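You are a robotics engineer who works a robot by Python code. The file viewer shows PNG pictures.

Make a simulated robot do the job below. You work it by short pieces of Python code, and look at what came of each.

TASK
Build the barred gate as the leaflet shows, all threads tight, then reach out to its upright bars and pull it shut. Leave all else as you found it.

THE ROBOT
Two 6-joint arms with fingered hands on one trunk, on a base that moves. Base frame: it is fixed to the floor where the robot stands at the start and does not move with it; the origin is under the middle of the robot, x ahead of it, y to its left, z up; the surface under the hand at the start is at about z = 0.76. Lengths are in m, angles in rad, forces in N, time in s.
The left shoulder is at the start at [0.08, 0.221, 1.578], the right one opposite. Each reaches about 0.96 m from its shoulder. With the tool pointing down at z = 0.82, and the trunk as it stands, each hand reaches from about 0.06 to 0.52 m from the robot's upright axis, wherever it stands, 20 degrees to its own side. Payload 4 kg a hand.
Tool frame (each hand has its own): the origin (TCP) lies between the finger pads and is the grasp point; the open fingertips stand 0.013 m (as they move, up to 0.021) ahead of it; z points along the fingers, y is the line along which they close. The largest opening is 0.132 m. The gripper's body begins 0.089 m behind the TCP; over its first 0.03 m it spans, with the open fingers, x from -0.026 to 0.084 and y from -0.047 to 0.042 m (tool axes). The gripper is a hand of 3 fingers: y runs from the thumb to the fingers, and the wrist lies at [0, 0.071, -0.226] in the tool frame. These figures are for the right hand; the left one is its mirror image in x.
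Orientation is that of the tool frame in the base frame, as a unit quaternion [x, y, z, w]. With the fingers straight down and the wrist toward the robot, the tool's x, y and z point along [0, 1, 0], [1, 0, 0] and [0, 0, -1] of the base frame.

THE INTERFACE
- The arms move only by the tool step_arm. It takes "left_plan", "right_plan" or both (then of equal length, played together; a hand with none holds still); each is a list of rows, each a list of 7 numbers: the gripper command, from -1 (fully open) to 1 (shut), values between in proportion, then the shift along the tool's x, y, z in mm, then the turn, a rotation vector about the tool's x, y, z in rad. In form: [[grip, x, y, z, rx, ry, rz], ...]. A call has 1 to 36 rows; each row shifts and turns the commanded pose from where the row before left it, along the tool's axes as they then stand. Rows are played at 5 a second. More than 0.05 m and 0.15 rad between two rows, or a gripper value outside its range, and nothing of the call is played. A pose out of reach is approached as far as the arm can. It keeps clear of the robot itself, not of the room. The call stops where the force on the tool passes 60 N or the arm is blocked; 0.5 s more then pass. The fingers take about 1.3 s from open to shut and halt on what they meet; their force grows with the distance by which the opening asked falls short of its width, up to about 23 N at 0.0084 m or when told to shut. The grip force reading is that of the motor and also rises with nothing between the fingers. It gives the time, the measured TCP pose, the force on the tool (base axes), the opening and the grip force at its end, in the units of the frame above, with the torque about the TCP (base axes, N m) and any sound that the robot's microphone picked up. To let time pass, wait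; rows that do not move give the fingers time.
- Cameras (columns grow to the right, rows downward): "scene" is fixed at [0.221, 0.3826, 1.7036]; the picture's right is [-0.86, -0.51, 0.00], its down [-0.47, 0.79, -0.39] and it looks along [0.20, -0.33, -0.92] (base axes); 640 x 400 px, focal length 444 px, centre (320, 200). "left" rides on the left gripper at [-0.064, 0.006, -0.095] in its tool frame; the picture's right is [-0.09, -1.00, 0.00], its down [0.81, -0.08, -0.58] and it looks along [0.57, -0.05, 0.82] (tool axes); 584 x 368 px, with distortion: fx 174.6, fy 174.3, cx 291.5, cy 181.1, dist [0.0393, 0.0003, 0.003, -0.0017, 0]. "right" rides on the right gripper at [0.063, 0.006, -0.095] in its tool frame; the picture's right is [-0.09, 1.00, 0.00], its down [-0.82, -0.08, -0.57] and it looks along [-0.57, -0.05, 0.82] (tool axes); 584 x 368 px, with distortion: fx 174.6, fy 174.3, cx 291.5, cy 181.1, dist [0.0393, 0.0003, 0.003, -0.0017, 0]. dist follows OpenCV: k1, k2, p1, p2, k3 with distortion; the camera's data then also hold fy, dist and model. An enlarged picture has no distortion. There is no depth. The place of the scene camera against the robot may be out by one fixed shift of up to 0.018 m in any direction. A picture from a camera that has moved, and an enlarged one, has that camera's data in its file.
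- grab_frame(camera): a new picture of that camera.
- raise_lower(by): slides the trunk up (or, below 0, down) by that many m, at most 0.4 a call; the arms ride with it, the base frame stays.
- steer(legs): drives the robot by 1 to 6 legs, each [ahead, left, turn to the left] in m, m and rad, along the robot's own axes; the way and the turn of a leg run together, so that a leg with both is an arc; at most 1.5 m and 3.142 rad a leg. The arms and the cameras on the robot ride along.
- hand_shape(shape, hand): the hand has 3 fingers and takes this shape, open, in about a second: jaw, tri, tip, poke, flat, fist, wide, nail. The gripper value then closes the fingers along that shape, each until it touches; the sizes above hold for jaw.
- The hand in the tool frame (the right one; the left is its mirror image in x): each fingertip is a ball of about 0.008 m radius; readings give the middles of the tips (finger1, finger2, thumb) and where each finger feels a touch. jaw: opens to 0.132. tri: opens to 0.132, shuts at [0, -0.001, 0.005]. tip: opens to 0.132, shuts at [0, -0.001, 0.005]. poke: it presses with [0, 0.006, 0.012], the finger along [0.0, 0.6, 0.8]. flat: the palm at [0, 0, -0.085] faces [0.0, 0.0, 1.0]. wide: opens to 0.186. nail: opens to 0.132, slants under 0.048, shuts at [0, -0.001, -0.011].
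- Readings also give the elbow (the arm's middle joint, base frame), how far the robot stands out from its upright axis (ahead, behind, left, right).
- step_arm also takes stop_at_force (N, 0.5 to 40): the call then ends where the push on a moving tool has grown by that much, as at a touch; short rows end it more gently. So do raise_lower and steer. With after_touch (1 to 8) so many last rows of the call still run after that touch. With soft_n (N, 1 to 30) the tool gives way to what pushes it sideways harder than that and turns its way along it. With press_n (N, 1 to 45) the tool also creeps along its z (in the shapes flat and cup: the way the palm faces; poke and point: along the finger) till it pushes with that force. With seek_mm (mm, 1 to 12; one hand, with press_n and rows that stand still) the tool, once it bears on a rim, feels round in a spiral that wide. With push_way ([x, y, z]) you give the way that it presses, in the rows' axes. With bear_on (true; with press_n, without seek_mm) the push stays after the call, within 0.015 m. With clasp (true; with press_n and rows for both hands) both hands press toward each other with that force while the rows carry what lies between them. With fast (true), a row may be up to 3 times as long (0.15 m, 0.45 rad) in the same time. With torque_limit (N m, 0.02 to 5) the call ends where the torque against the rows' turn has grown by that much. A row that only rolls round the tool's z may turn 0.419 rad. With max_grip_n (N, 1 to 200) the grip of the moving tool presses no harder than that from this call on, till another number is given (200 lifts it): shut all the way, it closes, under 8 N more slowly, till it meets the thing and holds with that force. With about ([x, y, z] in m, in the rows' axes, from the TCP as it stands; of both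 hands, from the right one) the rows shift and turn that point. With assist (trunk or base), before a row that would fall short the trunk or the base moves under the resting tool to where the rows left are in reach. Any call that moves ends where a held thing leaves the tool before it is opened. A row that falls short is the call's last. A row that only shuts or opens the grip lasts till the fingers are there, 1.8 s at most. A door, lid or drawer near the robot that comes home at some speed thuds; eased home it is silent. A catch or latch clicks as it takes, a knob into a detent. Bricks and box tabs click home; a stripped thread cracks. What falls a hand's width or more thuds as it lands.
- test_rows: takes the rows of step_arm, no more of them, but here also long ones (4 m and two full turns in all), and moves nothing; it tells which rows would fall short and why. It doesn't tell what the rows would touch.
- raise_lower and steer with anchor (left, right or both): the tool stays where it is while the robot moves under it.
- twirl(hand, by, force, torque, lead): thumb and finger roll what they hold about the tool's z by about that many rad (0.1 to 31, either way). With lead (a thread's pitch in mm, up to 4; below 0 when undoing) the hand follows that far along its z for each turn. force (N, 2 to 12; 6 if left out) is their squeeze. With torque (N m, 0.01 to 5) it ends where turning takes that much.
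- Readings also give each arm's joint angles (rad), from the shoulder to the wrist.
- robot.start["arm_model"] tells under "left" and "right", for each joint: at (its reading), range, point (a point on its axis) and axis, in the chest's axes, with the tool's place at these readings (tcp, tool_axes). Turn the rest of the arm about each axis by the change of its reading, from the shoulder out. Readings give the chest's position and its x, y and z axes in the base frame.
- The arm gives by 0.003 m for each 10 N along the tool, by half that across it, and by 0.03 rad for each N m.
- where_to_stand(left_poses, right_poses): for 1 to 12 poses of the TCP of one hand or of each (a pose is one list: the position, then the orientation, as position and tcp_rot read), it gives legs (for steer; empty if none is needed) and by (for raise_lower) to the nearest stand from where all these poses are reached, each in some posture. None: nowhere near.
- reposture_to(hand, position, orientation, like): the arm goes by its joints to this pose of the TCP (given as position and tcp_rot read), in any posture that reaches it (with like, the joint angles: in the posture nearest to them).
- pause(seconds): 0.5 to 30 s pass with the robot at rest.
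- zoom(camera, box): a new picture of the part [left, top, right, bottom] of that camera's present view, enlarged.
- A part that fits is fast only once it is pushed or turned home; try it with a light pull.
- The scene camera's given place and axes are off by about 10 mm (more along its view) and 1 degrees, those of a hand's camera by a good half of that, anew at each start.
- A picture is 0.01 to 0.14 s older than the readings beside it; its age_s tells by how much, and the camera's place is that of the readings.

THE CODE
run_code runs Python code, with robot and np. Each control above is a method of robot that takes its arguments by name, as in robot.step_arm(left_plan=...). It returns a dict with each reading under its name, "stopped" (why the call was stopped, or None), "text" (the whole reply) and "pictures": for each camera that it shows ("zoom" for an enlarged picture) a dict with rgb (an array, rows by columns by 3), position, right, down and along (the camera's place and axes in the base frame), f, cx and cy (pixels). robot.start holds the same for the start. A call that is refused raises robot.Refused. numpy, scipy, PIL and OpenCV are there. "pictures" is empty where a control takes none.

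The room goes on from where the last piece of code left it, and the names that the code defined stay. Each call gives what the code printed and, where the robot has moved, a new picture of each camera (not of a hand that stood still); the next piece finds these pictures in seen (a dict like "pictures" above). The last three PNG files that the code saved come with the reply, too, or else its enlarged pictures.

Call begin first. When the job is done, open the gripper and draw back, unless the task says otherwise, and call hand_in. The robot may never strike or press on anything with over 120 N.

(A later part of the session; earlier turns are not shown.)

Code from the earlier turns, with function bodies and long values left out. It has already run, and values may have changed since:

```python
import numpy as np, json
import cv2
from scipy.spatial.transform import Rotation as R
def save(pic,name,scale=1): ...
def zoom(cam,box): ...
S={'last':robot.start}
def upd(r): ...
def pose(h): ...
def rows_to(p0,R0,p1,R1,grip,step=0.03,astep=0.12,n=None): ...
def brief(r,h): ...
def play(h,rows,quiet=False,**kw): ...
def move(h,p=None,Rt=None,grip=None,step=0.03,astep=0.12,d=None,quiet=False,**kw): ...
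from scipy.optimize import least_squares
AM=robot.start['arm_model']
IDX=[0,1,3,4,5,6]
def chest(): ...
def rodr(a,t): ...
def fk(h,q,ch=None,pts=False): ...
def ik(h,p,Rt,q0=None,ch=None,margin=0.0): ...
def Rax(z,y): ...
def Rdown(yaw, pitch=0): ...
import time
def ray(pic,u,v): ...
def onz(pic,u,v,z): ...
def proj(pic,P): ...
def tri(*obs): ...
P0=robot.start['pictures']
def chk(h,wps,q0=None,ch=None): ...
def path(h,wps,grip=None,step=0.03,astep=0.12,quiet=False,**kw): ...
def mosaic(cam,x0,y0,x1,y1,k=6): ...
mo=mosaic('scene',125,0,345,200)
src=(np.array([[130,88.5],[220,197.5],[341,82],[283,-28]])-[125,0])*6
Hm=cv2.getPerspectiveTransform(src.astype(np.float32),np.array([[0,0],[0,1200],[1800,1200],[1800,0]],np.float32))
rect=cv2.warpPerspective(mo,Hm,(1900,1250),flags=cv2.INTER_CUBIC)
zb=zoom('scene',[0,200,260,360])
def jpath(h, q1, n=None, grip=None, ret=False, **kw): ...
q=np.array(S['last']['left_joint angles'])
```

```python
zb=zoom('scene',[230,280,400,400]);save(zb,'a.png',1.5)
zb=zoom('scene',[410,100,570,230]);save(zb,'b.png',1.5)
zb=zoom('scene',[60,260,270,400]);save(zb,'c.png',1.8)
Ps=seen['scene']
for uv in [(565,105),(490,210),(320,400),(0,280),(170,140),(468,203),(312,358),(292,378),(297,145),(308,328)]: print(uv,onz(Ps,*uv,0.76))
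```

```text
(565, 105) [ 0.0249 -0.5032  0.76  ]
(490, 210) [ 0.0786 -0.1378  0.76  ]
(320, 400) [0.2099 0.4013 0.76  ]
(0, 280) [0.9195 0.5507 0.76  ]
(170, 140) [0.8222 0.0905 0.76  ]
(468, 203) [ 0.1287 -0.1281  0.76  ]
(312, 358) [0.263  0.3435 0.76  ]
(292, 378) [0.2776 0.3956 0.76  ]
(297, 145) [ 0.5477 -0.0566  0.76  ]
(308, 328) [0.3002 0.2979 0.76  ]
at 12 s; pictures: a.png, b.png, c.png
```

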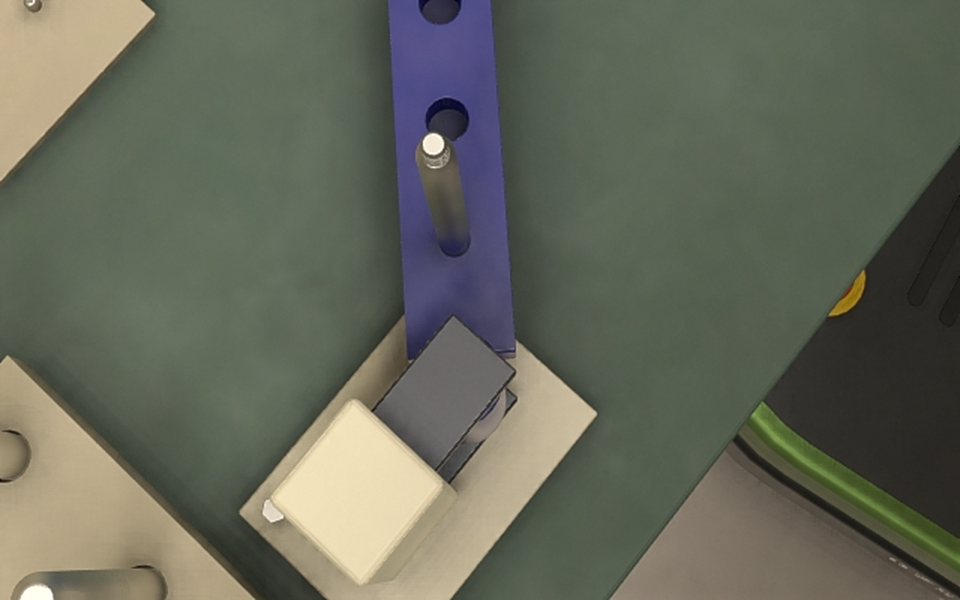

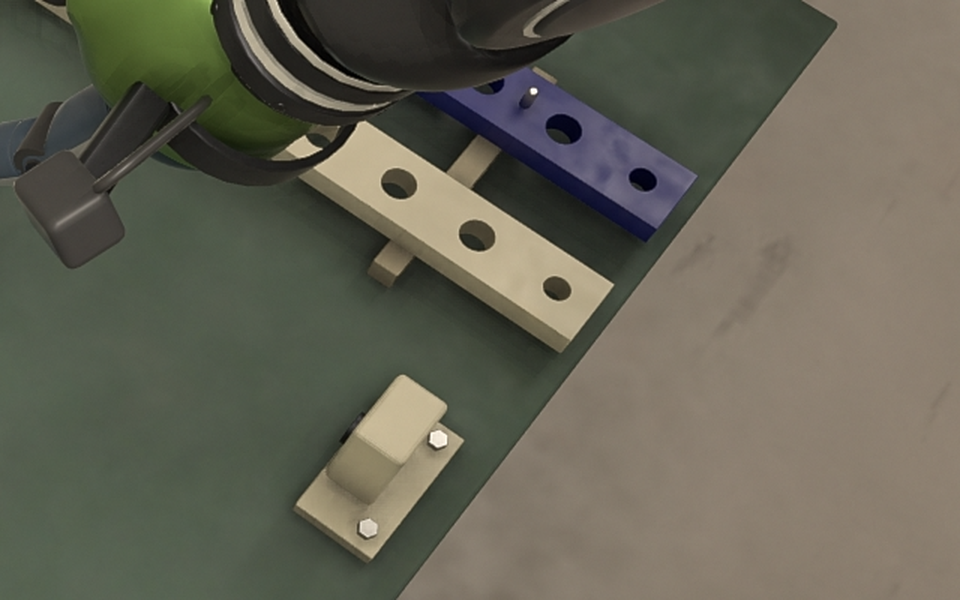

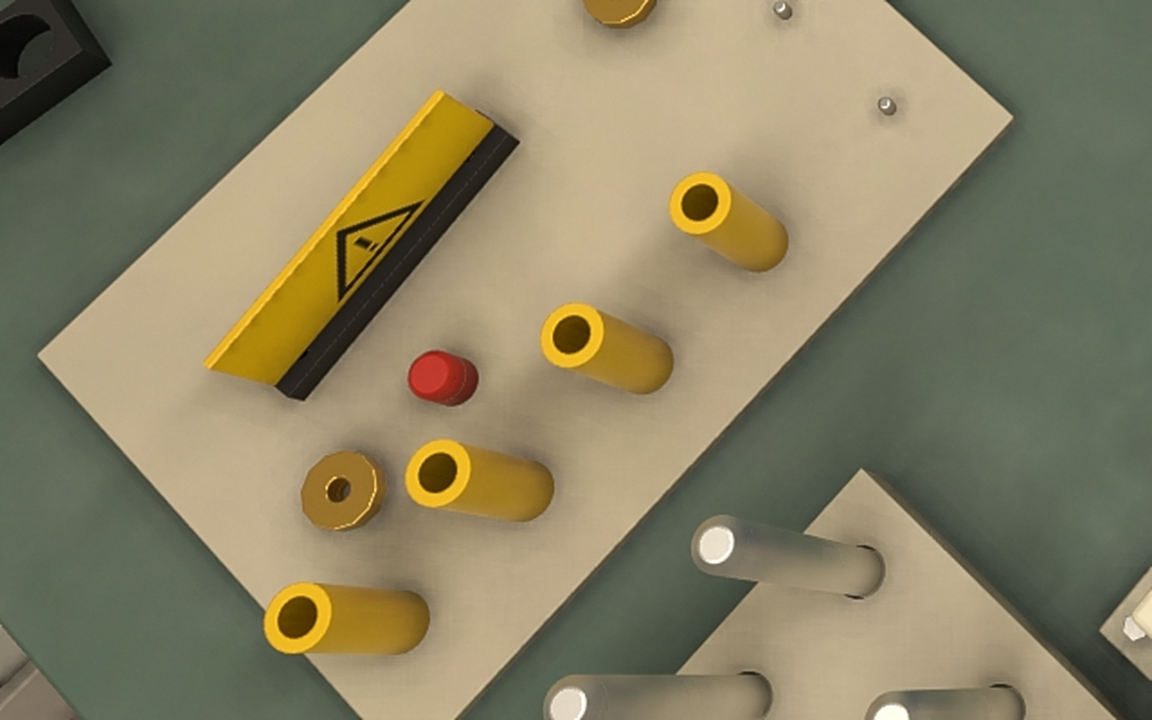

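```python
def reach(h,p,Rt,ch=None,margin=0.05,seeds=None):
    s=1 if h=='left' else -1
    best=None
    cp,cR=ch if ch is not None else chest()
    pc=cR.T@(np.array(p)-cp);hd=np.arctan2(pc[1]-s*0.22,pc[0]-0.08)
    yv=cR.T@Rt.apply([0,1,0]);rel=(np.arctan2(yv[1],yv[0])-hd+np.pi)%(2*np.pi)-np.pi
    for sd in ([0.0,1.5,0.9],):
        q0=[hd*(1 if h=='left' else -1),0.2,0,1.5,0,-1.3,0]
        for q6 in (-2,0,2):
            q0[6]=q6
            q,e=ik(h,np.array(p),Rt,q0,ch,margin)
            if best is None or e<best[1]:best=(q,e)
            if e<1e-4:return q,e
    return best
for h,pts in (('left',[(0.40,0.45,1.05),(0.32,0.55,1.05),(0.5,0.0,1.0),(0.33,0.25,1.0),(0.33,0.25,1.12),(0.83,0.47,0.78)]),('right',[(0.5,0.0,1.0),(0.33,0.25,1.0),(0.33,0.25,1.12),(0.40,0.45,1.05),(0.25,-0.35,0.8)])):
    for p in pts:
        out=[]
        for yaw in range(-180,180,30):
            q,e=reach(h,p,Rdown(yaw))
            if e<1e-3: out.append((yaw,round(q[5],1),round(q[6],1)))
        print(h,p,' '.join('%d(%.1f,%.1f)'%o for o in out))
```

```text
left (0.4, 0.45, 1.05) -180(-1.4,2.4) -120(-1.3,-2.6) -90(-1.5,-2.1) -60(-1.9,-1.7) 150(-1.7,2.0)
left (0.32, 0.55, 1.05) -180(-1.5,2.1) -150(-1.3,2.7) -90(-1.4,-2.4) -60(-1.7,-2.0) 150(-1.8,1.7)
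left (0.5, 0.0, 1.0) -180(-1.1,-2.5) -150(-1.4,-2.0) -120(-1.7,-1.6) 60(1.8,-1.7) 90(-1.5,1.9) 120(-1.2,2.4)
left (0.33, 0.25, 1.0) -180(-1.0,2.9) -150(-1.1,-2.5) -120(-1.4,-1.9) -90(-1.8,-1.5) 90(-1.9,1.4) 120(-1.6,1.8) 150(-1.2,2.2)
left (0.33, 0.25, 1.12) -150(-1.4,-2.6) -120(-1.7,-2.2) 120(-1.9,2.0) 150(-1.6,2.4)
left (0.83, 0.47, 0.78) 
right (0.5, 0.0, 1.0) -180(-1.1,-2.5) -120(-1.2,2.4) -90(-1.5,1.9) -60(1.8,-1.7) 120(-1.7,-1.6) 150(-1.4,-2.0)
right (0.33, 0.25, 1.0) -180(-1.4,-1.9) -150(-1.1,-2.4) -90(-1.1,2.5) -60(-1.4,2.0) -30(1.7,-1.6) 0(1.9,-2.1) 120(-1.9,-1.0) 150(-1.7,-1.5)
right (0.33, 0.25, 1.12) -180(-1.7,-2.1) -150(-1.4,-2.6) -90(-1.4,2.6) -60(-1.6,2.2) -30(1.9,-1.4) 150(-1.9,-1.7)
right (0.4, 0.45, 1.05) 
right (0.25, -0.35, 0.8) -180(-0.8,1.7) -150(-1.2,1.3) -120(-1.5,1.0) -90(-1.7,0.6) -60(-1.8,0.3) -30(-1.8,-0.1) 0(-1.8,-0.4) 30(-1.6,-0.8) 60(-1.4,-1.1) 90(-1.0,-1.5) 120(-0.6,-2.0) 150(-0.4,2.7)
at 12 s; pictures: none, as the robot has not moved
```

```python
Pr=robot.grab_frame(camera='right')['pictures']['right'];Ps=seen['scene']
print('far rod top',tri((Ps,293,86),(Pr,275,144)))
print('far rod base',tri((Ps,297.5,143),(Pr,203,134)))
print('leaf TL',tri((Ps,130,88.5),(Pr,329,25)),'BL',tri((Ps,220,197.5),(Pr,186,27)),'BR',tri((Ps,341,82),(Pr,226,196)))
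print('hole',tri((Ps,299.5,165),(Pr,179,117)),tri((Ps,301,192),(Pr,141,91)),tri((Ps,303,216),(Pr,94,58)))
CAMT={'right':(np.array([0.063,0.006,-0.095]),),'left':(np.array([-0.064,0.006,-0.095]),)}
for h in('left','right'):
    p=P0[h];pp=np.array(robot.start[h+'_position']);Rt=R.from_quat(robot.start[h+'_tcp_rot'])
    print(h,Rt.inv().apply(p['position']-pp),Rt.inv().apply(np.array([p['right'],p['down'],p['along']])))
```

```text
far rod top (array([ 0.5304, -0.037 ,  1.0211]), [0.0015, 0.0015])
far rod base (array([ 0.5318, -0.0386,  0.8171]), [0.0035, 0.0035])
leaf TL (array([0.7882, 0.1256, 1.018 ]), [0.0049, 0.0049]) BL (array([0.6305, 0.1507, 0.7536]), [0.0006, 0.0006]) BR (array([ 0.5304, -0.2301,  0.8155]), [0.0051, 0.0051])
hole (array([0.5   , 0.0061, 0.8126]), [0.0034, 0.0034]) (array([0.467 , 0.0561, 0.7966]), [0.0035, 0.0035]) (array([0.4348, 0.1017, 0.7918]), [0.004, 0.004])
left [-0.0657  0.0074 -0.0955] [[-0.0924 -0.9957  0.0015]
 [ 0.8134 -0.0763 -0.5768]
 [ 0.5744 -0.0521  0.8169]]
right [ 0.0633  0.0072 -0.0947] [[-0.0925  0.9957 -0.0006]
 [-0.8139 -0.0759 -0.5761]
 [-0.5736 -0.0529  0.8174]]
at 12 s; pictures: none, as the robot has not moved
```

```python
def body(h,q,ch=None,gap=0.132):
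    p,Rm,P=fk(h,q,ch,pts=True);s=1 if h=='right' else -1;g=gap/2+0.008
    L=[]
    for z,yy,r in((0.004,g,0.009),(-0.02,g+0.002,0.011),(-0.045,max(g*0.95,0.035),0.013),(-0.07,max(g*0.8,0.04),0.014),(-0.095,0.04,0.016)):
        L+=[(0.013,yy,z,r),(-0.013,yy,z,r),(0,-yy,z,r)]
    L+=[(0,0,-0.125,0.048),(s*0.066,0.006,-0.105,0.024),(s*0.05,0.01,-0.135,0.025),(0,0.025,-0.17,0.05)]
    L=np.array(L);C=list(L[:,:3]@Rm.T+p);r=list(L[:,3])
    C.append(P[4]);r.append(0.062)
    for t in np.linspace(0,1,6): C.append(P[4]*(1-t)+P[2]*t);r.append(0.055 if t<0.7 else 0.08)
    return np.array(C),np.array(r)
def segd(C,a,b):
    a=np.array(a,float);b=np.array(b,float);t=np.clip((C-a)@(b-a)/((b-a)@(b-a)),0,1)
    return np.linalg.norm(C-a-t[:,None]*(b-a),axis=1)
OBS={'farrod':((0.535,-0.04,0.78),(0.535,-0.04,1.01),0.008),'nearrod':((0.295,0.30,0.78),(0.295,0.30,1.01),0.008),'post':((0.265,0.385,0.76),(0.265,0.385,0.92),0.035)}
for i,(x,y) in enumerate([(0.398,0.442),(0.408,0.502),(0.418,0.561),(0.427,0.616),(0.323,0.452),(0.33,0.51),(0.34,0.57),(0.35,0.63)]): OBS['rack%d'%i]=((x,y,0.76),(x,y,1.03),0.013)
LF=np.array([[0.775,0.125,1.01],[0.63,0.15,0.76],[0.545,-0.25,0.76],[0.69,-0.275,1.01]])
for i,t in enumerate(np.linspace(0,1,9)): OBS['leaf%d'%i]=(LF[0]*(1-t)+LF[1]*t,LF[3]*(1-t)+LF[2]*t,0.012)
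def clear(h,q,ch=None,gap=0.132,skip=(),floor=0.76):
    C,r=body(h,q,ch,gap);best=((C[:,2]-r).min()-floor,'table')
    w=((0.83+0.21*(C[:,1]-0.09)-C[:,0])*0.98-r).min()
    if w<best[0]:best=(w,'wall')
    for k,(a,b,rr) in OBS.items():
        if k in skip:continue
        d=(segd(C,a,b)-r-rr).min()
        if d<best[0]:best=(d,k)
    return round(float(best[0]),4),best[1]
def jclear(h,q0,q1,**kw):
    q0=np.array(q0);q1=np.array(q1);n=max(2,int(np.abs(q1-q0).max()/0.05))
    return min(clear(h,q0+(q1-q0)*t,**kw) for t in np.linspace(0,1,n+1))
CAM={}
for h in('left','right'):
    p=P0[h];pp=np.array(robot.start[h+'_position']);Rt=R.from_quat(robot.start[h+'_tcp_rot'])
    CAM[h]=(Rt.inv().apply(p['position']-pp),Rt.inv().apply(np.array([p['right'],p['down'],p['along']])).T)
def campic(h,p,Rm):
    Rm=Rm.as_matrix() if isinstance(Rm,R) else Rm
    A=Rm@CAM[h][1]
    return dict(position=p+Rm@CAM[h][0],right=A[:,0],down=A[:,1],along=A[:,2],f=174.6,fy=174.3,cx=291.5,cy=181.1,dist=P0[h]['dist'])
LC=LF.mean(0)
def sample_views(h,target,n,dmin,dmax,zmin=0.86,seed=0,cond=None,cone=28,N=60000):
    rng=np.random.default_rng(seed);out=[];ch=chest();s=1 if h=='left' else -1
    for i in range(N):
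        q=np.array([rng.uniform(-1.0,0.9),rng.uniform(-0.5,0.9),0,rng.uniform(0.6,2.3),rng.uniform(-1.3,1.3),rng.uniform(-1.85,-0.4),rng.uniform(-2.7,2.7)])
        p,Rm=fk(h,q,ch);c=p+Rm@CAM[h][0];v=target-c;d=np.linalg.norm(v)
        if not dmin<d<dmax:continue
        vc=(Rm@CAM[h][1]).T@v/d
        if vc[2]<np.cos(np.radians(cone)) or vc[1]>0.12:continue
        if cond and not cond(c,q):continue
        if clear(h,q,ch,floor=zmin)[0]<0.05:continue
        out.append((q,Rm,c))
        if len(out)>=n:break
    return out
ln=np.cross(LF[1]-LF[0],LF[3]-LF[0]);ln/=np.linalg.norm(ln);ln*=np.sign(ln[2]);print(ln)
t=time.time()
V=sample_views('right',LC,60,0.24,0.42,cond=lambda c,q:(c-LC)@ln/np.linalg.norm(c-LC)>0.65 and c[1]<0.2)
print(len(V),time.time()-t)
def diverse(V,k):
    ch=[0]
    while len(ch)<k:
        d=[min(R.from_matrix(v[1].T@V[j][1]).magnitude() for j in ch) for v in V];ch.append(int(np.argmax(d)))
    return sorted([V[i] for i in ch],key=lambda v:-v[0][6])
VR=diverse(V,8)
q=S['last']['right_joint angles']
for v in VR: print(np.round(v[0],2),np.round(v[2],2),jclear('right',q,v[0],floor=0.85));q=v[0]
```

```text
[-0.8432  0.1792  0.5069]
60 3.1666643619537354
[-0.75  0.34  0.    1.3  -0.59 -1.3   2.15] [0.59 0.08 1.16] (0.072, 'farrod')
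[-0.77  0.2   0.    1.39 -0.16 -1.31  1.01] [0.49 0.16 1.07] (0.0848, 'table')
[ 0.3  -0.43  0.    2.08  1.17 -1.17  0.93] [ 0.44 -0.23  1.19] (0.0212, 'farrod')
[-0.5  -0.23  0.    2.03 -0.43 -1.83 -0.23] [ 0.35 -0.07  1.09] (0.0636, 'farrod')
[-0.12 -0.22  0.    1.91 -0.71 -1.19 -1.39] [ 0.4  -0.25  1.06] (0.0517, 'farrod')
[ 0.3  -0.42  0.    1.53  1.21 -0.97 -1.73] [ 0.29 -0.13  1.  ] (0.0173, 'table')
[ 0.21  0.15  0.    1.4   0.46 -1.47 -1.77] [ 0.46 -0.22  1.04] (0.0602, 'table')
[-0.14 -0.18  0.    2.16 -0.33 -0.8  -2.67] [ 0.48 -0.25  1.21] (0.0568, 'farrod')
at 12 s; pictures: none, as the robot has not moved
```

```python
def qnow(h): return np.array(S['last'][h+'_joint angles'],float)
def inlim(h,q,m=0.03): return all(AM[h]['range'][i][0]+m<=q[i]<=AM[h]['range'][i][1]-m for i in IDX)
def plan_j(h,q0,q1,need=0.04,**kw):
    need=min(need,clear(h,q0,**kw)[0]-0.003,clear(h,q1,**kw)[0]-0.003)
    if jclear(h,q0,q1,**kw)[0]>=need:return [q1]
    rng=np.random.default_rng(1);c=[]
    for i in range(300):
        v=(q0+q1)/2+rng.normal(size=7)*[.25,.25,0,.25,.3,.3,.3]*(0.5+i/200)
        if not inlim(h,v) or v[5]>-0.3 or v[1]<-0.5:continue
        if clear(h,v,**kw)[0]<need+0.02:continue
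        if jclear(h,q0,v,**kw)[0]>=need and jclear(h,v,q1,**kw)[0]>=need:return [v,q1]
    raise RuntimeError('no path')
def goq(h,q1,need=0.04,quiet=False,**kw):
    for v in plan_j(h,qnow(h),np.array(q1),need,**kw):
        r=jpath(h,v,quiet=True)
        if r.get('stopped'): brief(r,h);raise RuntimeError(r['stopped'])
    if not quiet:brief(r,h)
    return r
def zoomat(cam,P,k=6,pic=None):
    if pic is None: pic=robot.grab_frame(camera=cam)['pictures'][cam]
    u,v=proj(pic,P);H,W=pic['rgb'].shape[:2];w,hh=W/k,H/k
    x0=np.clip(u-w/2,0,W-w);y0=np.clip(v-hh/2,0,H-hh)
    return zoom(cam,[round(x0),round(y0),round(x0+w),round(y0+hh)])
DATA=[]
def snapcal(h,targets):
    r=upd(robot.pause(seconds=0.6));pic=robot.grab_frame(camera=h)['pictures'][h]
    zs=[zoomat(h,P,k,pic) for P,k in targets]
    DATA.append(dict(h=h,pic=pic,z=zs,p=pose(h)[0],R=pose(h)[1]))
LT=[(LC,2.2)]
for v in VR:
    goq('right',v[0],floor=0.85);snapcal('right',LT)
im=np.vstack([np.hstack([DATA[i*2+j]['z'][0]['rgb'] for j in range(2)]) for i in range(4)]);save(im,'a.png')
```

```text
right t 16.2 p [ 0.5917 -0.0001  1.0892] q [ 0.836 -0.005  0.329  0.44 ] F [0.8, 0.0, 0.1] M [-0.02, 0.01, -0.03] gap 0.1318 gf 0.1  
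right t 20.5 p [0.5564 0.0899 1.0042] q [0.705 0.527 0.347 0.325] F [-0.4, -0.3, -1.2] M [0.01, -0.01, 0.0] gap 0.1318 gf 0.1  
right t 25.7 p [ 0.4675 -0.1986  1.0863] q [ 0.899 -0.099  0.415 -0.093] F [-0.4, 0.7, 0.0] M [-0.01, 0.0, -0.03] gap 0.1318 gf 0.2  
right t 31.3 p [ 0.4377 -0.1122  1.0352] q [0.364 0.866 0.169 0.297] F [-0.2, -0.2, -0.6] M [0.0, -0.01, -0.01] gap 0.1318 gf 0.0  
right t 34.5 p [ 0.4999 -0.2293  1.0108] q [-0.115  0.96   0.023  0.253] F [0.3, 0.6, -0.6] M [0.04, -0.01, -0.03] gap 0.1318 gf 0.1  
right t 40.9 p [ 0.4102 -0.1064  1.0028] q [0.271 0.588 0.708 0.283] F [0.7, -0.6, 0.4] M [0.0, 0.04, 0.0] gap 0.1318 gf 0.1  
right t 44.5 p [ 0.5362 -0.1402  1.0085] q [-0.009  0.841  0.535  0.084] F [0.8, 0.6, -0.6] M [-0.03, 0.02, -0.02] gap 0.1318 gf 0.1  
right t 49.2 p [ 0.5466 -0.1847  1.1415] q [-0.614  0.744 -0.155  0.213] F [0.5, 0.0, 0.4] M [0.05, 0.0, -0.02] gap 0.1318 gf 0.1
at 50 s; pictures: scene, right, a.png
```

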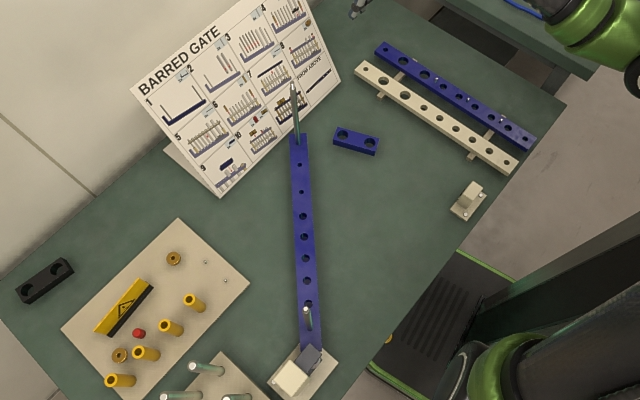

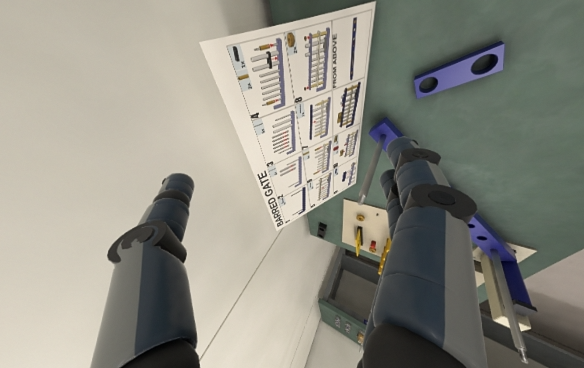

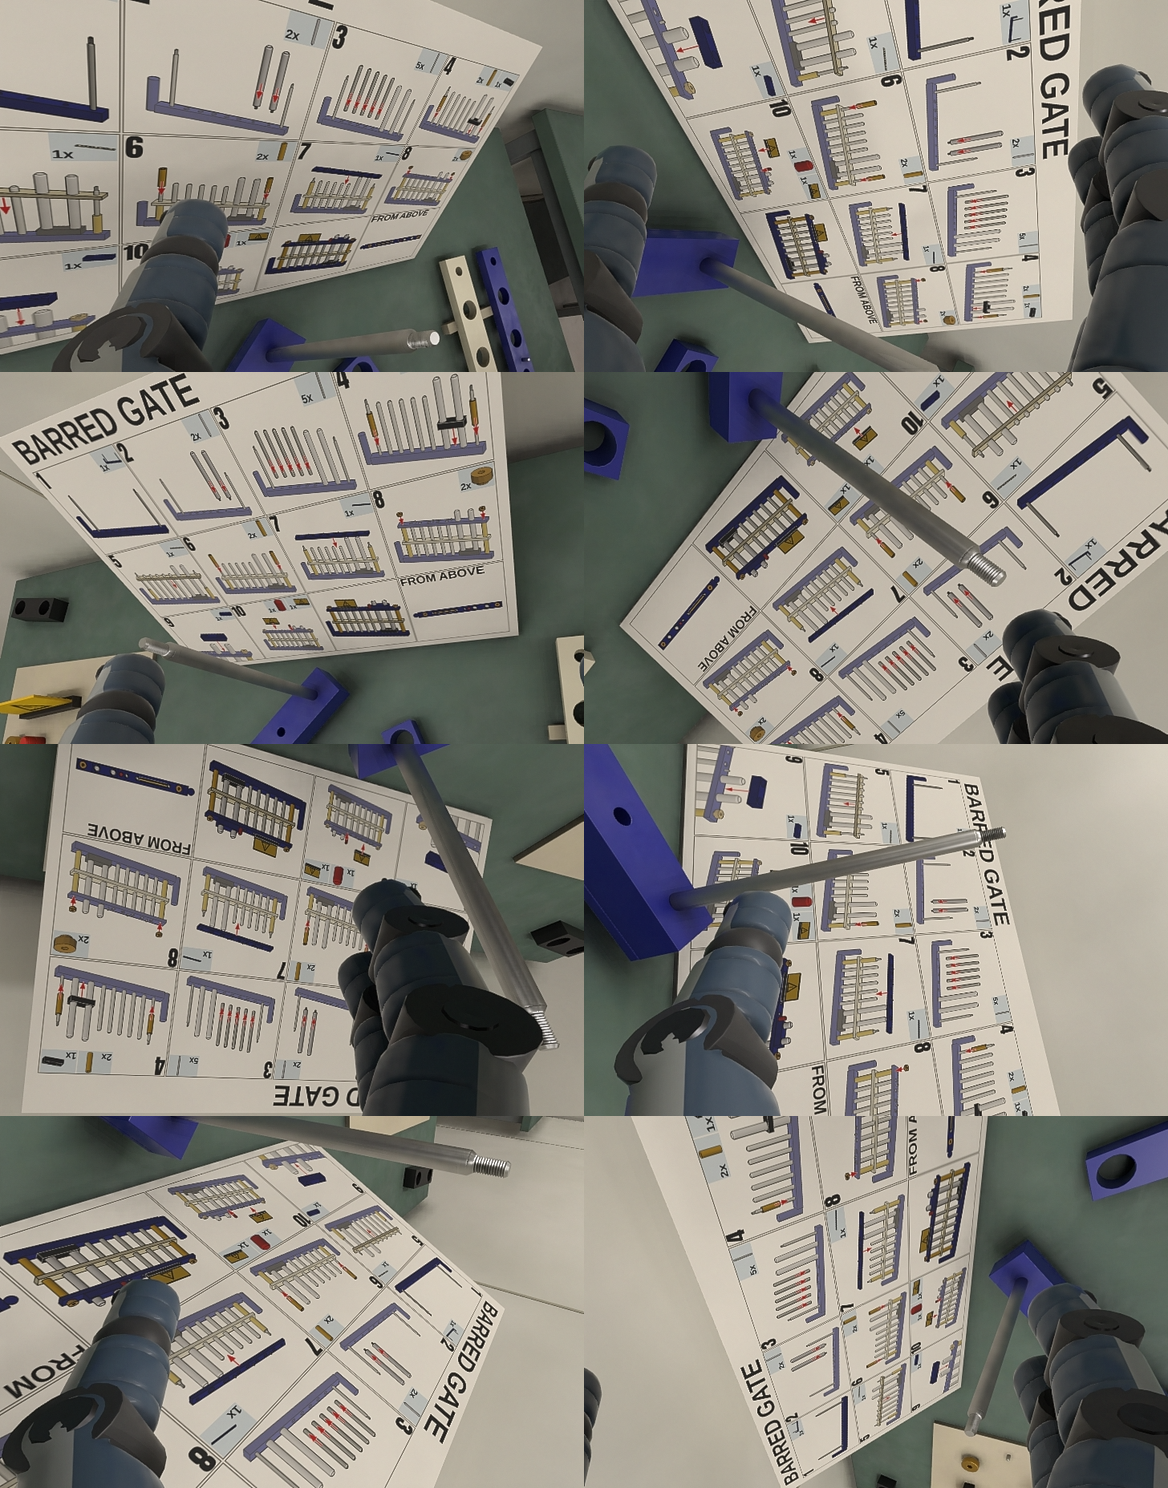

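```python
REF=mosaic('scene',0,0,640,400,k=4);save(REF,'ref.png',0.75)
mo=mosaic('scene',125,0,345,200)
rect=cv2.warpPerspective(mo,Hm,(1900,1250),flags=cv2.INTER_CUBIC)
V=sample_views('left',LC,60,0.24,0.42,cond=lambda c,q:(c-LC)@ln/np.linalg.norm(c-LC)>0.6 and c[1]>0.08 and fk('left',q)[0][1]>0.06,N=150000)
print(len(V))
VL=diverse(V,8)
q=qnow('left')
for v in VL: print(np.round(v[0],2),np.round(v[2],2),jclear('left',q,v[0],floor=0.85));q=v[0]
print(qnow('right'),S['last']['right_elbow'])
```

```text
60
[-0.19 -0.03  0.    1.73  0.43 -0.52  2.45] [0.58 0.17 1.15] (0.0438, 'rack3')
[-0.05 -0.34  0.    2.01  0.99 -1.17  0.44] [0.44 0.09 1.2 ] (0.0771, 'farrod')
[-0.6  -0.05  0.    1.57 -0.85 -1.59 -0.81] [0.38 0.08 1.  ] (0.0313, 'farrod')
[ 0.07  0.12  0.    1.55  0.37 -1.79 -0.95] [0.46 0.14 1.11] (0.0484, 'table')
[-0.15 -0.46  0.    1.91 -0.08 -0.71 -1.13] [0.33 0.13 1.01] (0.0586, 'table')
[ 0.22  0.29  0.    0.73  1.08 -1.58 -1.56] [0.44 0.16 1.03] (-0.0267, 'table')
[ 0.12 -0.07  0.    1.63  0.2  -0.89 -2.42] [0.46 0.26 1.01] (0.0227, 'table')
[ 0.35  0.5   0.    0.7   0.7  -1.4  -2.65] [0.51 0.31 0.99] (0.0274, 'table')
[-0.145 -0.192  0.     2.168 -0.34  -0.794 -2.672] [0.0472, -0.2277, 1.2004]
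at 50 s; pictures: ref.png
```

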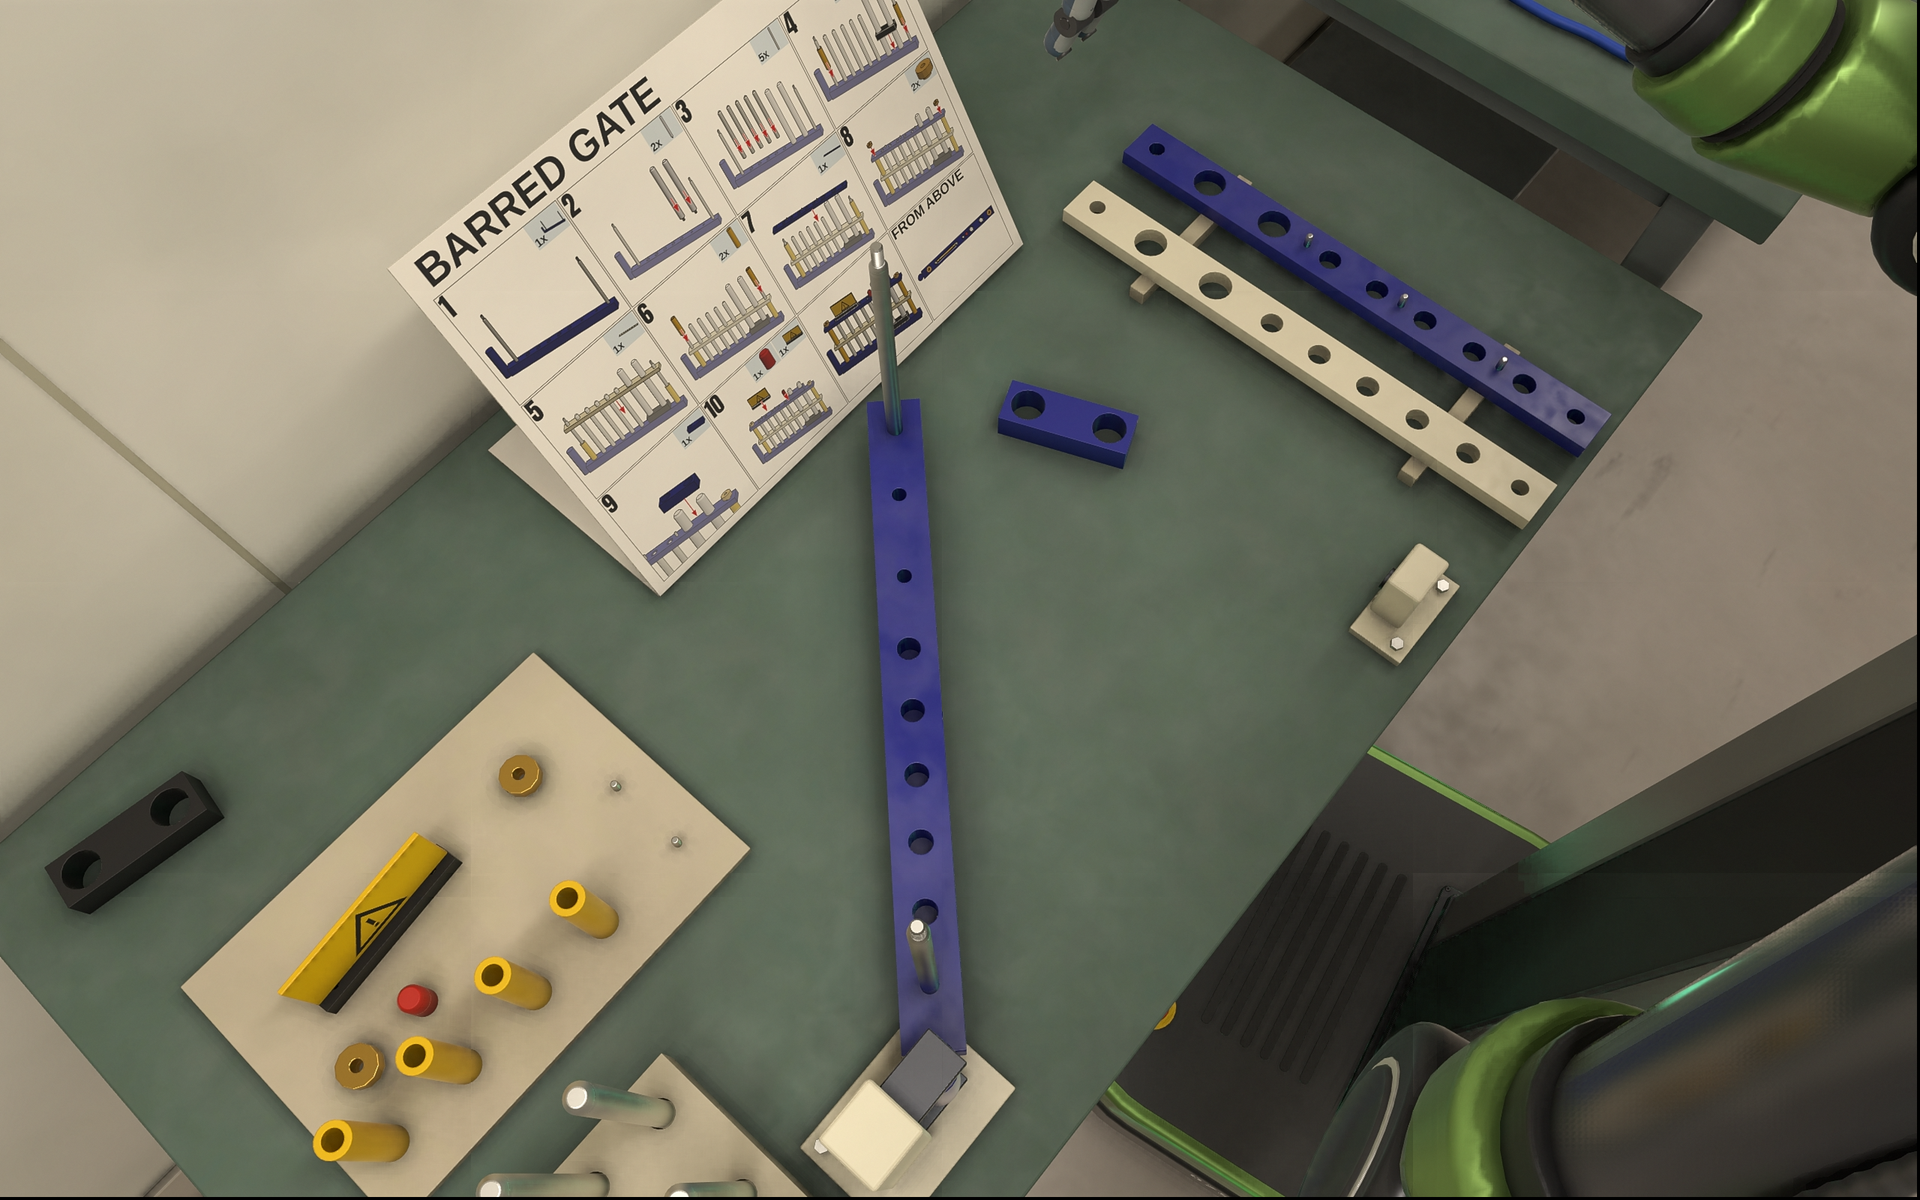

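```python
sift=cv2.SIFT_create(6000)
RS=0.5
rg=cv2.cvtColor(cv2.resize(rect,None,fx=RS,fy=RS,interpolation=cv2.INTER_AREA),cv2.COLOR_RGB2GRAY)
kr,dr=sift.detectAndCompute(rg,None)
# initial plane: rect px -> 3D through scene rays
Hinv=np.linalg.inv(Hm)
def rect2scene(uv):
    uv=(np.atleast_2d(uv)+0.5)/RS-0.5
    return cv2.perspectiveTransform(uv[None].astype(float),Hinv)[0]/6+[125,0]
def onplane(pic,uv,p0,n):
    out=[]
    for u,v in uv:
        o,d=ray(pic,u,v);out.append(o+d*((p0-o)@n)/(d@n))
    return np.array(out)
def match(z):
    c=np.array([[100,100],[800,100],[800,550],[100,550]],float)
    P=onplane(P0['scene'],rect2scene(c),LC,ln)
    H=cv2.getPerspectiveTransform(proj(z,P).astype(np.float32),c.astype(np.float32))
    g=cv2.cvtColor(np.asarray(z['rgb']),cv2.COLOR_RGB2GRAY)
    w=cv2.warpPerspective(g,H,rg.shape[::-1],flags=cv2.INTER_CUBIC)
    k,d=sift.detectAndCompute(w,None)
    m=[a for a,b in cv2.BFMatcher().knnMatch(d,dr,k=2) if a.distance<0.8*b.distance]
    A=np.float32([k[a.queryIdx].pt for a in m]);B=np.float32([kr[a.trainIdx].pt for a in m])
    H2,inl=cv2.findHomography(A,B,cv2.RANSAC,2.0);H=H2@H
    w=cv2.warpPerspective(g,H,rg.shape[::-1],flags=cv2.INTER_CUBIC).astype(np.float32);rb=cv2.GaussianBlur(rg,(0,0),0.9).astype(np.float32)
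    a=[];b=[]
    for y in range(80,570,30):
        for x in range(40,880,30):
            T=rb[y-20:y+21,x-20:x+21]
            if T.std()<15 or T.min()<1:continue
            C=cv2.matchTemplate(w[y-24:y+25,x-24:x+25],T,cv2.TM_CCOEFF_NORMED)
            j,i=np.unravel_index(C.argmax(),C.shape)
            if C.max()<0.9 or min(i,j)<1 or max(i,j)>7:continue
            dx=0.5*(C[j,i-1]-C[j,i+1])/(C[j,i-1]-2*C[j,i]+C[j,i+1]);dy=0.5*(C[j-1,i]-C[j+1,i])/(C[j-1,i]-2*C[j,i]+C[j+1,i])
            a.append((x+i-4+dx,y+j-4+dy));b.append((x,y))
    a=cv2.perspectiveTransform(np.array(a,float)[None],np.linalg.inv(H))[0];b=np.array(b,float)
    H3,inl=cv2.findHomography(b,a,cv2.RANSAC,0.6);inl=inl[:,0]>0
    return b[inl],a[inl]
for D in DATA:
    D['m']=[match(D['z'][0])];print(len(D['m'][0][0]),D['z'][0]['f'],D['z'][0]['cx'],D['z'][0]['cy'],np.abs(D['z'][0]['along']-D['pic']['along']).max())
CORR={'left':np.zeros(6),'right':np.zeros(6),'scene':np.zeros(6)}
def corr(pic,cam,c=None):
    # correction in the camera's own frame
    c=CORR[cam] if c is None else c
    A=np.c_[pic['right'],pic['down'],pic['along']];U,_,Vt=np.linalg.svd(A);A=U@Vt
    A2=A@R.from_rotvec(c[3:]).as_matrix()
    o=dict(pic);o.update(position=np.array(pic['position'])+A@c[:3],right=A2[:,0],down=A2[:,1],along=A2[:,2]);return o
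def pj(pic,P):
    P=P-pic['position'];z=P@pic['along'];return np.c_[pic['f']*(P@pic['right'])/z+pic['cx'],pic.get('fy',pic['f'])*(P@pic['down'])/z+pic['cy']]
def sceneP(cs,pl,uv):
    pic=corr(P0['scene'],'scene',cs);s=rect2scene(uv)
    d=np.outer((s[:,0]-320)/444,pic['right'])+np.outer((s[:,1]-200)/444,pic['down'])+pic['along']
    n=ln+pl[0]*e1+pl[1]*e2;p0=LC+ln*pl[2]
    return pic['position']+d*(((p0-pic['position'])@n)/(d@n))[:,None]
e1=np.cross(ln,[0,0,1]);e1/=np.linalg.norm(e1);e2=np.cross(ln,e1)
def resBA(x,per=False):
    out=[]
    for D in DATA:
        c=x[0:6] if D['h']=='right' else x[6:12]
        for z,(b,a) in zip(D['z'],D['m']):
            P=sceneP(x[12:18],x[18:21],b);pic=corr(z,D['h'],c)
            e=(pj(pic,P)-(a+x[21]))*(np.linalg.norm(P-pic['position'],axis=1)/z['f']*1000)[:,None]
            out.append(e.ravel() if per else e.ravel()/np.sqrt(len(b))*3)
    if per:return out
    return np.concatenate(out+[x[:18]*np.tile([20,20,20,10,10,10],3),[x[21]*0.1]])
sol=least_squares(resBA,np.zeros(22),x_scale=0.01);x=sol.x
print(x[:6],x[12:18],x[18:]);print([ (round(np.sqrt((e**2).mean()),2)) for e in resBA(x,True)],[ (round(np.sqrt((e**2).mean()),2)) for e in resBA(x*0,True)])
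```

```text
238 390.8 442.3 217.5 0.0
284 391.9 287.6 164.0 0.0
329 394.9 381.8 300.4 0.0
272 394.7 206.1 337.6 0.0
229 391.5 141.9 235.1 0.0
232 392.0 423.1 165.4 0.0
250 393.6 396.4 181.6 0.0
302 392.4 232.9 267.0 0.0
[ 0.0059 -0.0024 -0.0028 -0.0041 -0.0123  0.0096] [ 0.0029 -0.0017  0.0393  0.0055 -0.0113 -0.0101] [-0.0438  0.0057 -0.0012 -0.0771]
[np.float64(0.28), np.float64(0.46), np.float64(0.27), np.float64(0.48), np.float64(0.34), np.float64(0.35), np.float64(0.31), np.float64(0.44)] [np.float64(7.51), np.float64(6.29), np.float64(7.63), np.float64(5.16), np.float64(4.22), np.float64(5.57), np.float64(4.48), np.float64(5.87)]
at 50 s; pictures: none, as the robot has not moved
```

```python
CORR['right']=x[:6].copy();CORR['scene']=x[12:18].copy()
print('far rod top',tri((corr(Ps,'scene'),293,82),(corr(Pr,'right'),276,144)))
# right arm a bit further out of the way
q=qnow('right');q[0]+=0.35;print(clear('right',q),fk('right',q)[0]);goq('right',q)
for i in (0,1,2,3,4,6,7):
    goq('left',VL[i][0],floor=0.85);snapcal('left',LT)
for D in DATA:
    if 'm' not in D: D['m']=[match(D['z'][0])];print(len(D['m'][0][0]))
sol=least_squares(resBA,np.zeros(22),x_scale=0.01);x=sol.x
print(x[:6],x[6:12],x[12:18],x[18:]);print([ float(round(np.sqrt((e**2).mean()),2)) for e in resBA(x,True)])
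```

```text
far rod top (array([ 0.5376, -0.0375,  1.021 ]), [0.0011, 0.0011])
(0.1343, 'wall') [ 0.5284 -0.3489  1.1464]
right t 51.6 p [ 0.5296 -0.3483  1.1467] q [-0.474  0.839 -0.188  0.189] F [-0.6, -0.3, -0.1] M [0.0, -0.03, 0.01] gap 0.1318 gf 0.1  
left t 59.0 p [0.6137 0.1011 1.0578] q [-0.472  0.837 -0.165  0.223] F [-0.1, -0.2, 0.7] M [0.01, -0.04, 0.02] gap 0.1317 gf 0.1  
left t 63.6 p [0.4996 0.0765 1.1015] q [ 0.241  0.8   -0.018  0.549] F [0.5, 1.0, -0.2] M [0.01, 0.0, 0.0] gap 0.1317 gf 0.1  
left t 71.4 p [0.482  0.0914 0.95  ] q [ 0.97  -0.019  0.242 -0.01 ] F [0.5, -0.6, 0.3] M [-0.03, -0.02, 0.01] gap 0.1317 gf 0.0  
left t 76.3 p [0.5339 0.1012 1.0236] q [0.823 0.322 0.003 0.468] F [-0.4, -0.6, -0.5] M [0.0, 0.03, -0.03] gap 0.1317 gf 0.0  
left t 79.1 p [0.4386 0.094  1.0038] q [ 0.845 -0.009  0.373  0.383] F [-0.3, 0.2, -0.2] M [0.0, -0.01, 0.04] gap 0.1317 gf 0.1  
left t 82.1 p [0.5231 0.1724 0.9643] q [ 0.859 -0.402  0.209  0.239] F [0.5, 0.7, 0.5] M [0.0, 0.0, 0.02] gap 0.1317 gf 0.1  
left t 87.9 p [0.5398 0.1988 0.9861] q [ 0.746 -0.285  0.051  0.6  ] F [0.0, -0.2, 0.4] M [0.0, 0.0, -0.02] gap 0.1317 gf 0.1  
294
333
213
272
275
298
276
[ 0.0063 -0.0014 -0.0017 -0.0034 -0.0113  0.0091] [-0.0016 -0.0013 -0.0022  0.0056  0.0113 -0.0039] [ 0.0034 -0.0044  0.0455  0.0051 -0.0118 -0.0116] [-0.0464  0.0062 -0.0004 -0.7298]
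[0.42, 0.76, 0.51, 0.48, 0.44, 0.42, 0.52, 0.44, 0.8, 0.44, 1.17, 0.86, 0.35, 0.75, 0.82]
at 88 s; pictures: scene, right, left, 128_zoom.png, 132_zoom.png, 137_zoom.png
```

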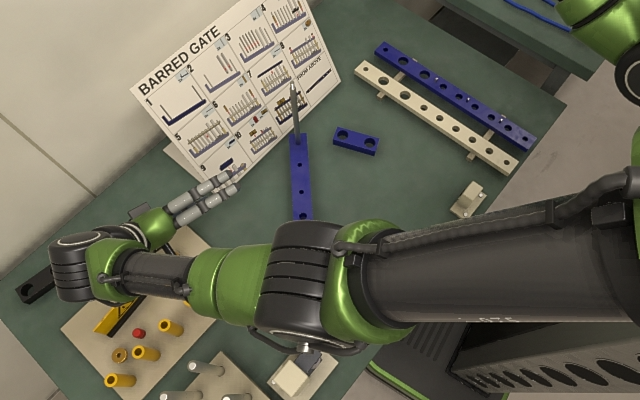

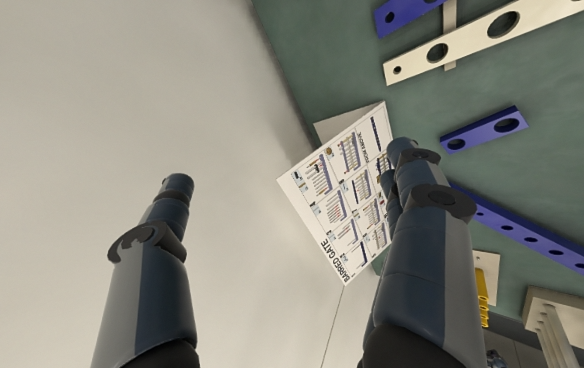

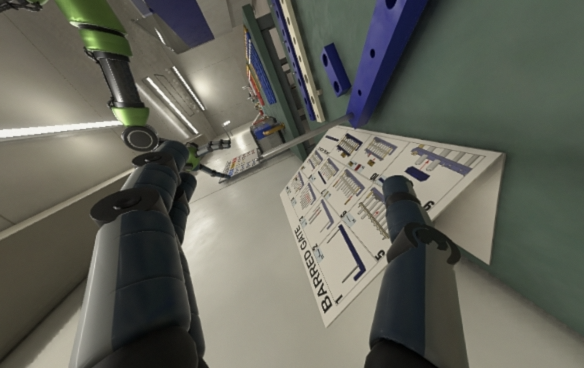

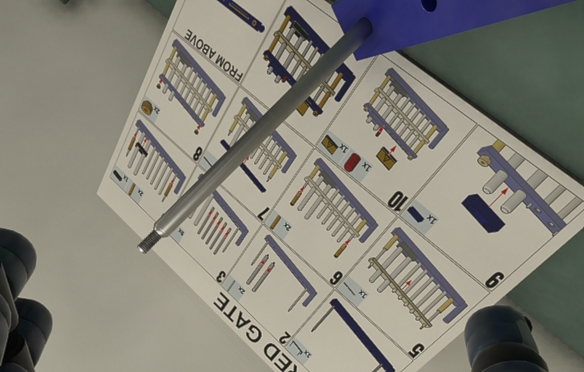

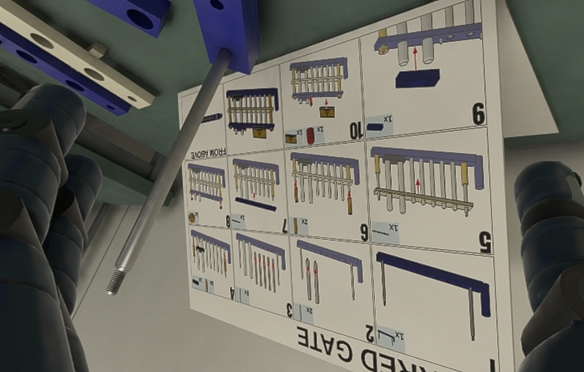

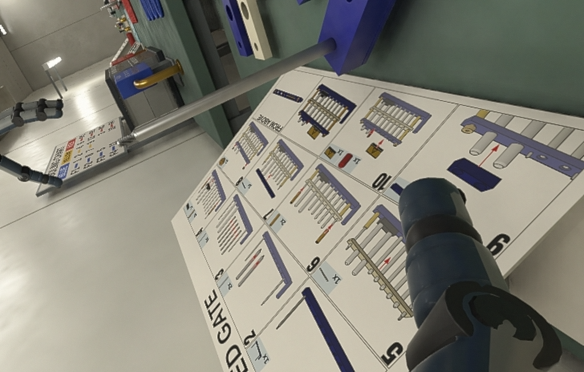

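```python
for D in DATA:
    p=D['pic'];A=np.c_[p['right'],p['down'],p['along']]
    print(D['h'],D['R'].inv().apply(p['position']-D['p'])*1000,(R.from_matrix(D['R'].as_matrix().T@A@CAM[D['h']][1].T).as_rotvec()*1000).round(1))
def shiftpic(pic,w):
    Rw=R.from_rotvec(w[3:]).as_matrix();o=dict(pic)
    o['position']=Rw@(pic['position']-LC)+LC+w[:3]
    for k in('right','down','along'):o[k]=Rw@pic[k]
    return o
def resBA2(x,per=False,useW=1,useF=1):
    out=[]
    for D in DATA:
        c=x[0:6] if D['h']=='right' else x[6:12]
        for z,(b,a) in zip(D['z'],D['m']):
            P=sceneP(x[12:18],x[18:21],b);pic=corr(z,D['h'],c)
            if D['h']=='left' and useW:pic=shiftpic(pic,x[22:28])
            if useF: pic['f']=pic['f']*(1+x[28+(D['h']=='left')])
            e=(pj(pic,P)-(a+x[21]))*(np.linalg.norm(P-pic['position'],axis=1)/z['f']*1000)[:,None]
            out.append(e.ravel() if per else e.ravel()/np.sqrt(len(b))*3)
    if per:return out
    return np.concatenate(out+[x[:18]*np.tile([20,20,20,10,10,10],3),[x[21]*0.1],x[22:]*5])
for w,f in((1,0),(0,1),(1,1)):
    x2=least_squares(lambda x:resBA2(x,False,w,f),np.zeros(30),x_scale=0.01).x
    print(w,f,x2[:6],x2[6:12],x2[12:18],x2[18:]);print([ float(round(np.sqrt((e**2).mean()),2)) for e in resBA2(x2,True,w,f)])
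```

```text
right [ 63.6191   5.8679 -94.9524] [ 0.1 -0.6 -2.8]
right [ 64.1941   6.9085 -96.1188] [-0.4  0.4 -2.9]
right [ 62.1379   5.7702 -95.4102] [ 0.8  2.1 -1.4]
right [ 64.0881   5.8317 -94.3934] [-0.7  1.7  0.1]
right [ 63.5493   5.1109 -97.0349] [-0.7 -1.2 -0.8]
right [ 64.5259   6.1432 -95.4889] [-2.3 -2.4 -0.5]
right [ 62.593    6.0579 -95.8651] [ 2.1  0.2 -0.5]
right [ 62.3781   6.619  -97.1699] [1.6 1.7 2.1]
left [-61.1486   4.6909 -95.2375] [-0.6 -4.3 -2.1]
left [-63.3148   5.078  -93.2237] [ 0.7 -5.6  1.5]
left [-64.309    8.5103 -95.9743] [ 0.8 -2.2 -0.9]
left [-64.3884   6.1589 -94.3478] [ 0.1 -3.7  0.5]
left [-64.0348   6.7081 -94.5855] [ 0.2 -3.5 -1.3]
left [-62.4254   6.7337 -93.8594] [ 0.9 -1.2 -1.8]
left [-63.1445   7.0741 -93.6796] [ 1.1 -2.7  1.3]
1 0 [ 0.006  -0.0023 -0.0026 -0.0042 -0.012   0.0096] [-0.0023 -0.0019 -0.0032  0.0057  0.0121 -0.0038] [ 0.002  -0.0024  0.0407  0.0052 -0.0105 -0.0103] [-0.0443  0.0056 -0.0011 -0.2695 -0.      0.0017  0.0002 -0.0013  0.0011 -0.0034  0.      0.    ]
[0.31, 0.47, 0.29, 0.48, 0.37, 0.34, 0.32, 0.41, 0.48, 0.68, 0.99, 0.81, 0.59, 0.79, 0.89]
0 1 [ 0.006  -0.0017  0.0003 -0.0032 -0.0114  0.0092] [-0.0008 -0.0017  0.0036  0.0053  0.0081 -0.004 ] [ 0.0028 -0.0041  0.0453  0.0052 -0.0112 -0.0113] [-0.0461  0.0058 -0.0003 -0.3047 -0.      0.     -0.      0.     -0.      0.     -0.0062 -0.0176]
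[0.34, 0.78, 0.45, 0.45, 0.45, 0.42, 0.56, 0.46, 0.81, 0.46, 1.02, 0.79, 0.35, 0.59, 0.79]
1 1 [ 0.0059 -0.0023 -0.0024 -0.004  -0.0121  0.0095] [-0.0011 -0.0021  0.0029  0.0055  0.0085 -0.0033] [ 0.0018 -0.0022  0.0405  0.0053 -0.0103 -0.0102] [-0.0443  0.0055 -0.0011 -0.1567  0.0002  0.0016  0.     -0.0013  0.0007 -0.0014 -0.0006 -0.019 ]
[0.3, 0.47, 0.27, 0.48, 0.37, 0.34, 0.32, 0.42, 0.52, 0.71, 0.89, 0.75, 0.52, 0.62, 0.8]
at 88 s; pictures: none, as the robot has not moved
```

```python
for h in ('left','right'):
    Ds=[D for D in DATA if D['h']==h]
    t=np.mean([D['R'].inv().apply(D['pic']['position']-D['p']) for D in Ds],0)
    Rm=R.from_matrix([D['R'].as_matrix().T@np.c_[D['pic']['right'],D['pic']['down'],D['pic']['along']] for D in Ds]).mean().as_matrix()
    CAM[h]=(t,Rm);print(h,t,Rm.T)
def resBA3(x,al,be,per=False):
    out=[]
    for D in DATA:
        c=x[0:6] if D['h']=='right' else x[6:12]
        cp=campic(D['h'],D['p'],D['R'])
        for z,(b,a) in zip(D['z'],D['m']):
            z=dict(z);z['position']=z['position']*(1-al)+al*cp['position']
            for k in('right','down','along'):z[k]=z[k]*(1-be)+be*cp[k]
            P=sceneP(x[12:18],x[18:21],b);pic=corr(z,D['h'],c)
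            e=(pj(pic,P)-(a+x[21]))*(np.linalg.norm(P-pic['position'],axis=1)/z['f']*1000)[:,None]
            out.append(e.ravel() if per else e.ravel()/np.sqrt(len(b))*3)
    if per:return out
    return np.concatenate(out+[x[:18]*np.tile([20,20,20,10,10,10],3),[x[21]*0.1]])
for al,be in((0,0),(1,1),(0.5,0.5),(1,0),(0,1),(0.3,0.3)):
    x3=least_squares(lambda x:resBA3(x,al,be),np.zeros(22),x_scale=0.01).x
    e=[ float(round(np.sqrt((e**2).mean()),2)) for e in resBA3(x3,al,be,True)]
    print(al,be,round(np.sqrt(np.mean(np.square(e))),3),e,x3[12:15])
```

```text
left [-0.0633  0.0064 -0.0944] [[-0.0928 -0.9957  0.0007]
 [ 0.8152 -0.0764 -0.5741]
 [ 0.5717 -0.0527  0.8188]]
right [ 0.0634  0.006  -0.0958] [[-0.0917  0.9958 -0.0004]
 [-0.8141 -0.0752 -0.5759]
 [-0.5735 -0.0524  0.8175]]
0 0 0.652 [0.42, 0.76, 0.51, 0.48, 0.44, 0.42, 0.52, 0.44, 0.8, 0.44, 1.17, 0.86, 0.35, 0.75, 0.82] [ 0.0034 -0.0044  0.0455]
1 1 0.545 [0.56, 0.42, 0.35, 1.07, 0.39, 0.49, 0.61, 0.69, 0.37, 0.31, 0.51, 0.43, 0.56, 0.44, 0.52] [ 0.0037 -0.0016  0.0396]
0.5 0.5 0.459 [0.47, 0.31, 0.2, 0.45, 0.1, 0.32, 0.43, 0.36, 0.41, 0.29, 0.81, 0.64, 0.4, 0.56, 0.62] [ 0.0036 -0.003   0.0426]
1 0 0.481 [0.39, 0.37, 0.49, 0.71, 0.46, 0.57, 0.54, 0.6, 0.54, 0.33, 0.38, 0.5, 0.35, 0.44, 0.37] [ 0.0034 -0.0026  0.0397]
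0 1 0.848 [0.84, 0.73, 0.67, 0.42, 0.57, 0.9, 1.21, 0.81, 1.16, 0.36, 1.32, 0.82, 0.48, 0.84, 0.92] [ 0.0036 -0.0033  0.0455]
0.3 0.3 0.512 [0.45, 0.47, 0.3, 0.32, 0.21, 0.33, 0.43, 0.32, 0.55, 0.34, 0.95, 0.73, 0.36, 0.63, 0.7] [ 0.0035 -0.0035  0.0438]
at 88 s; pictures: none, as the robot has not moved
```

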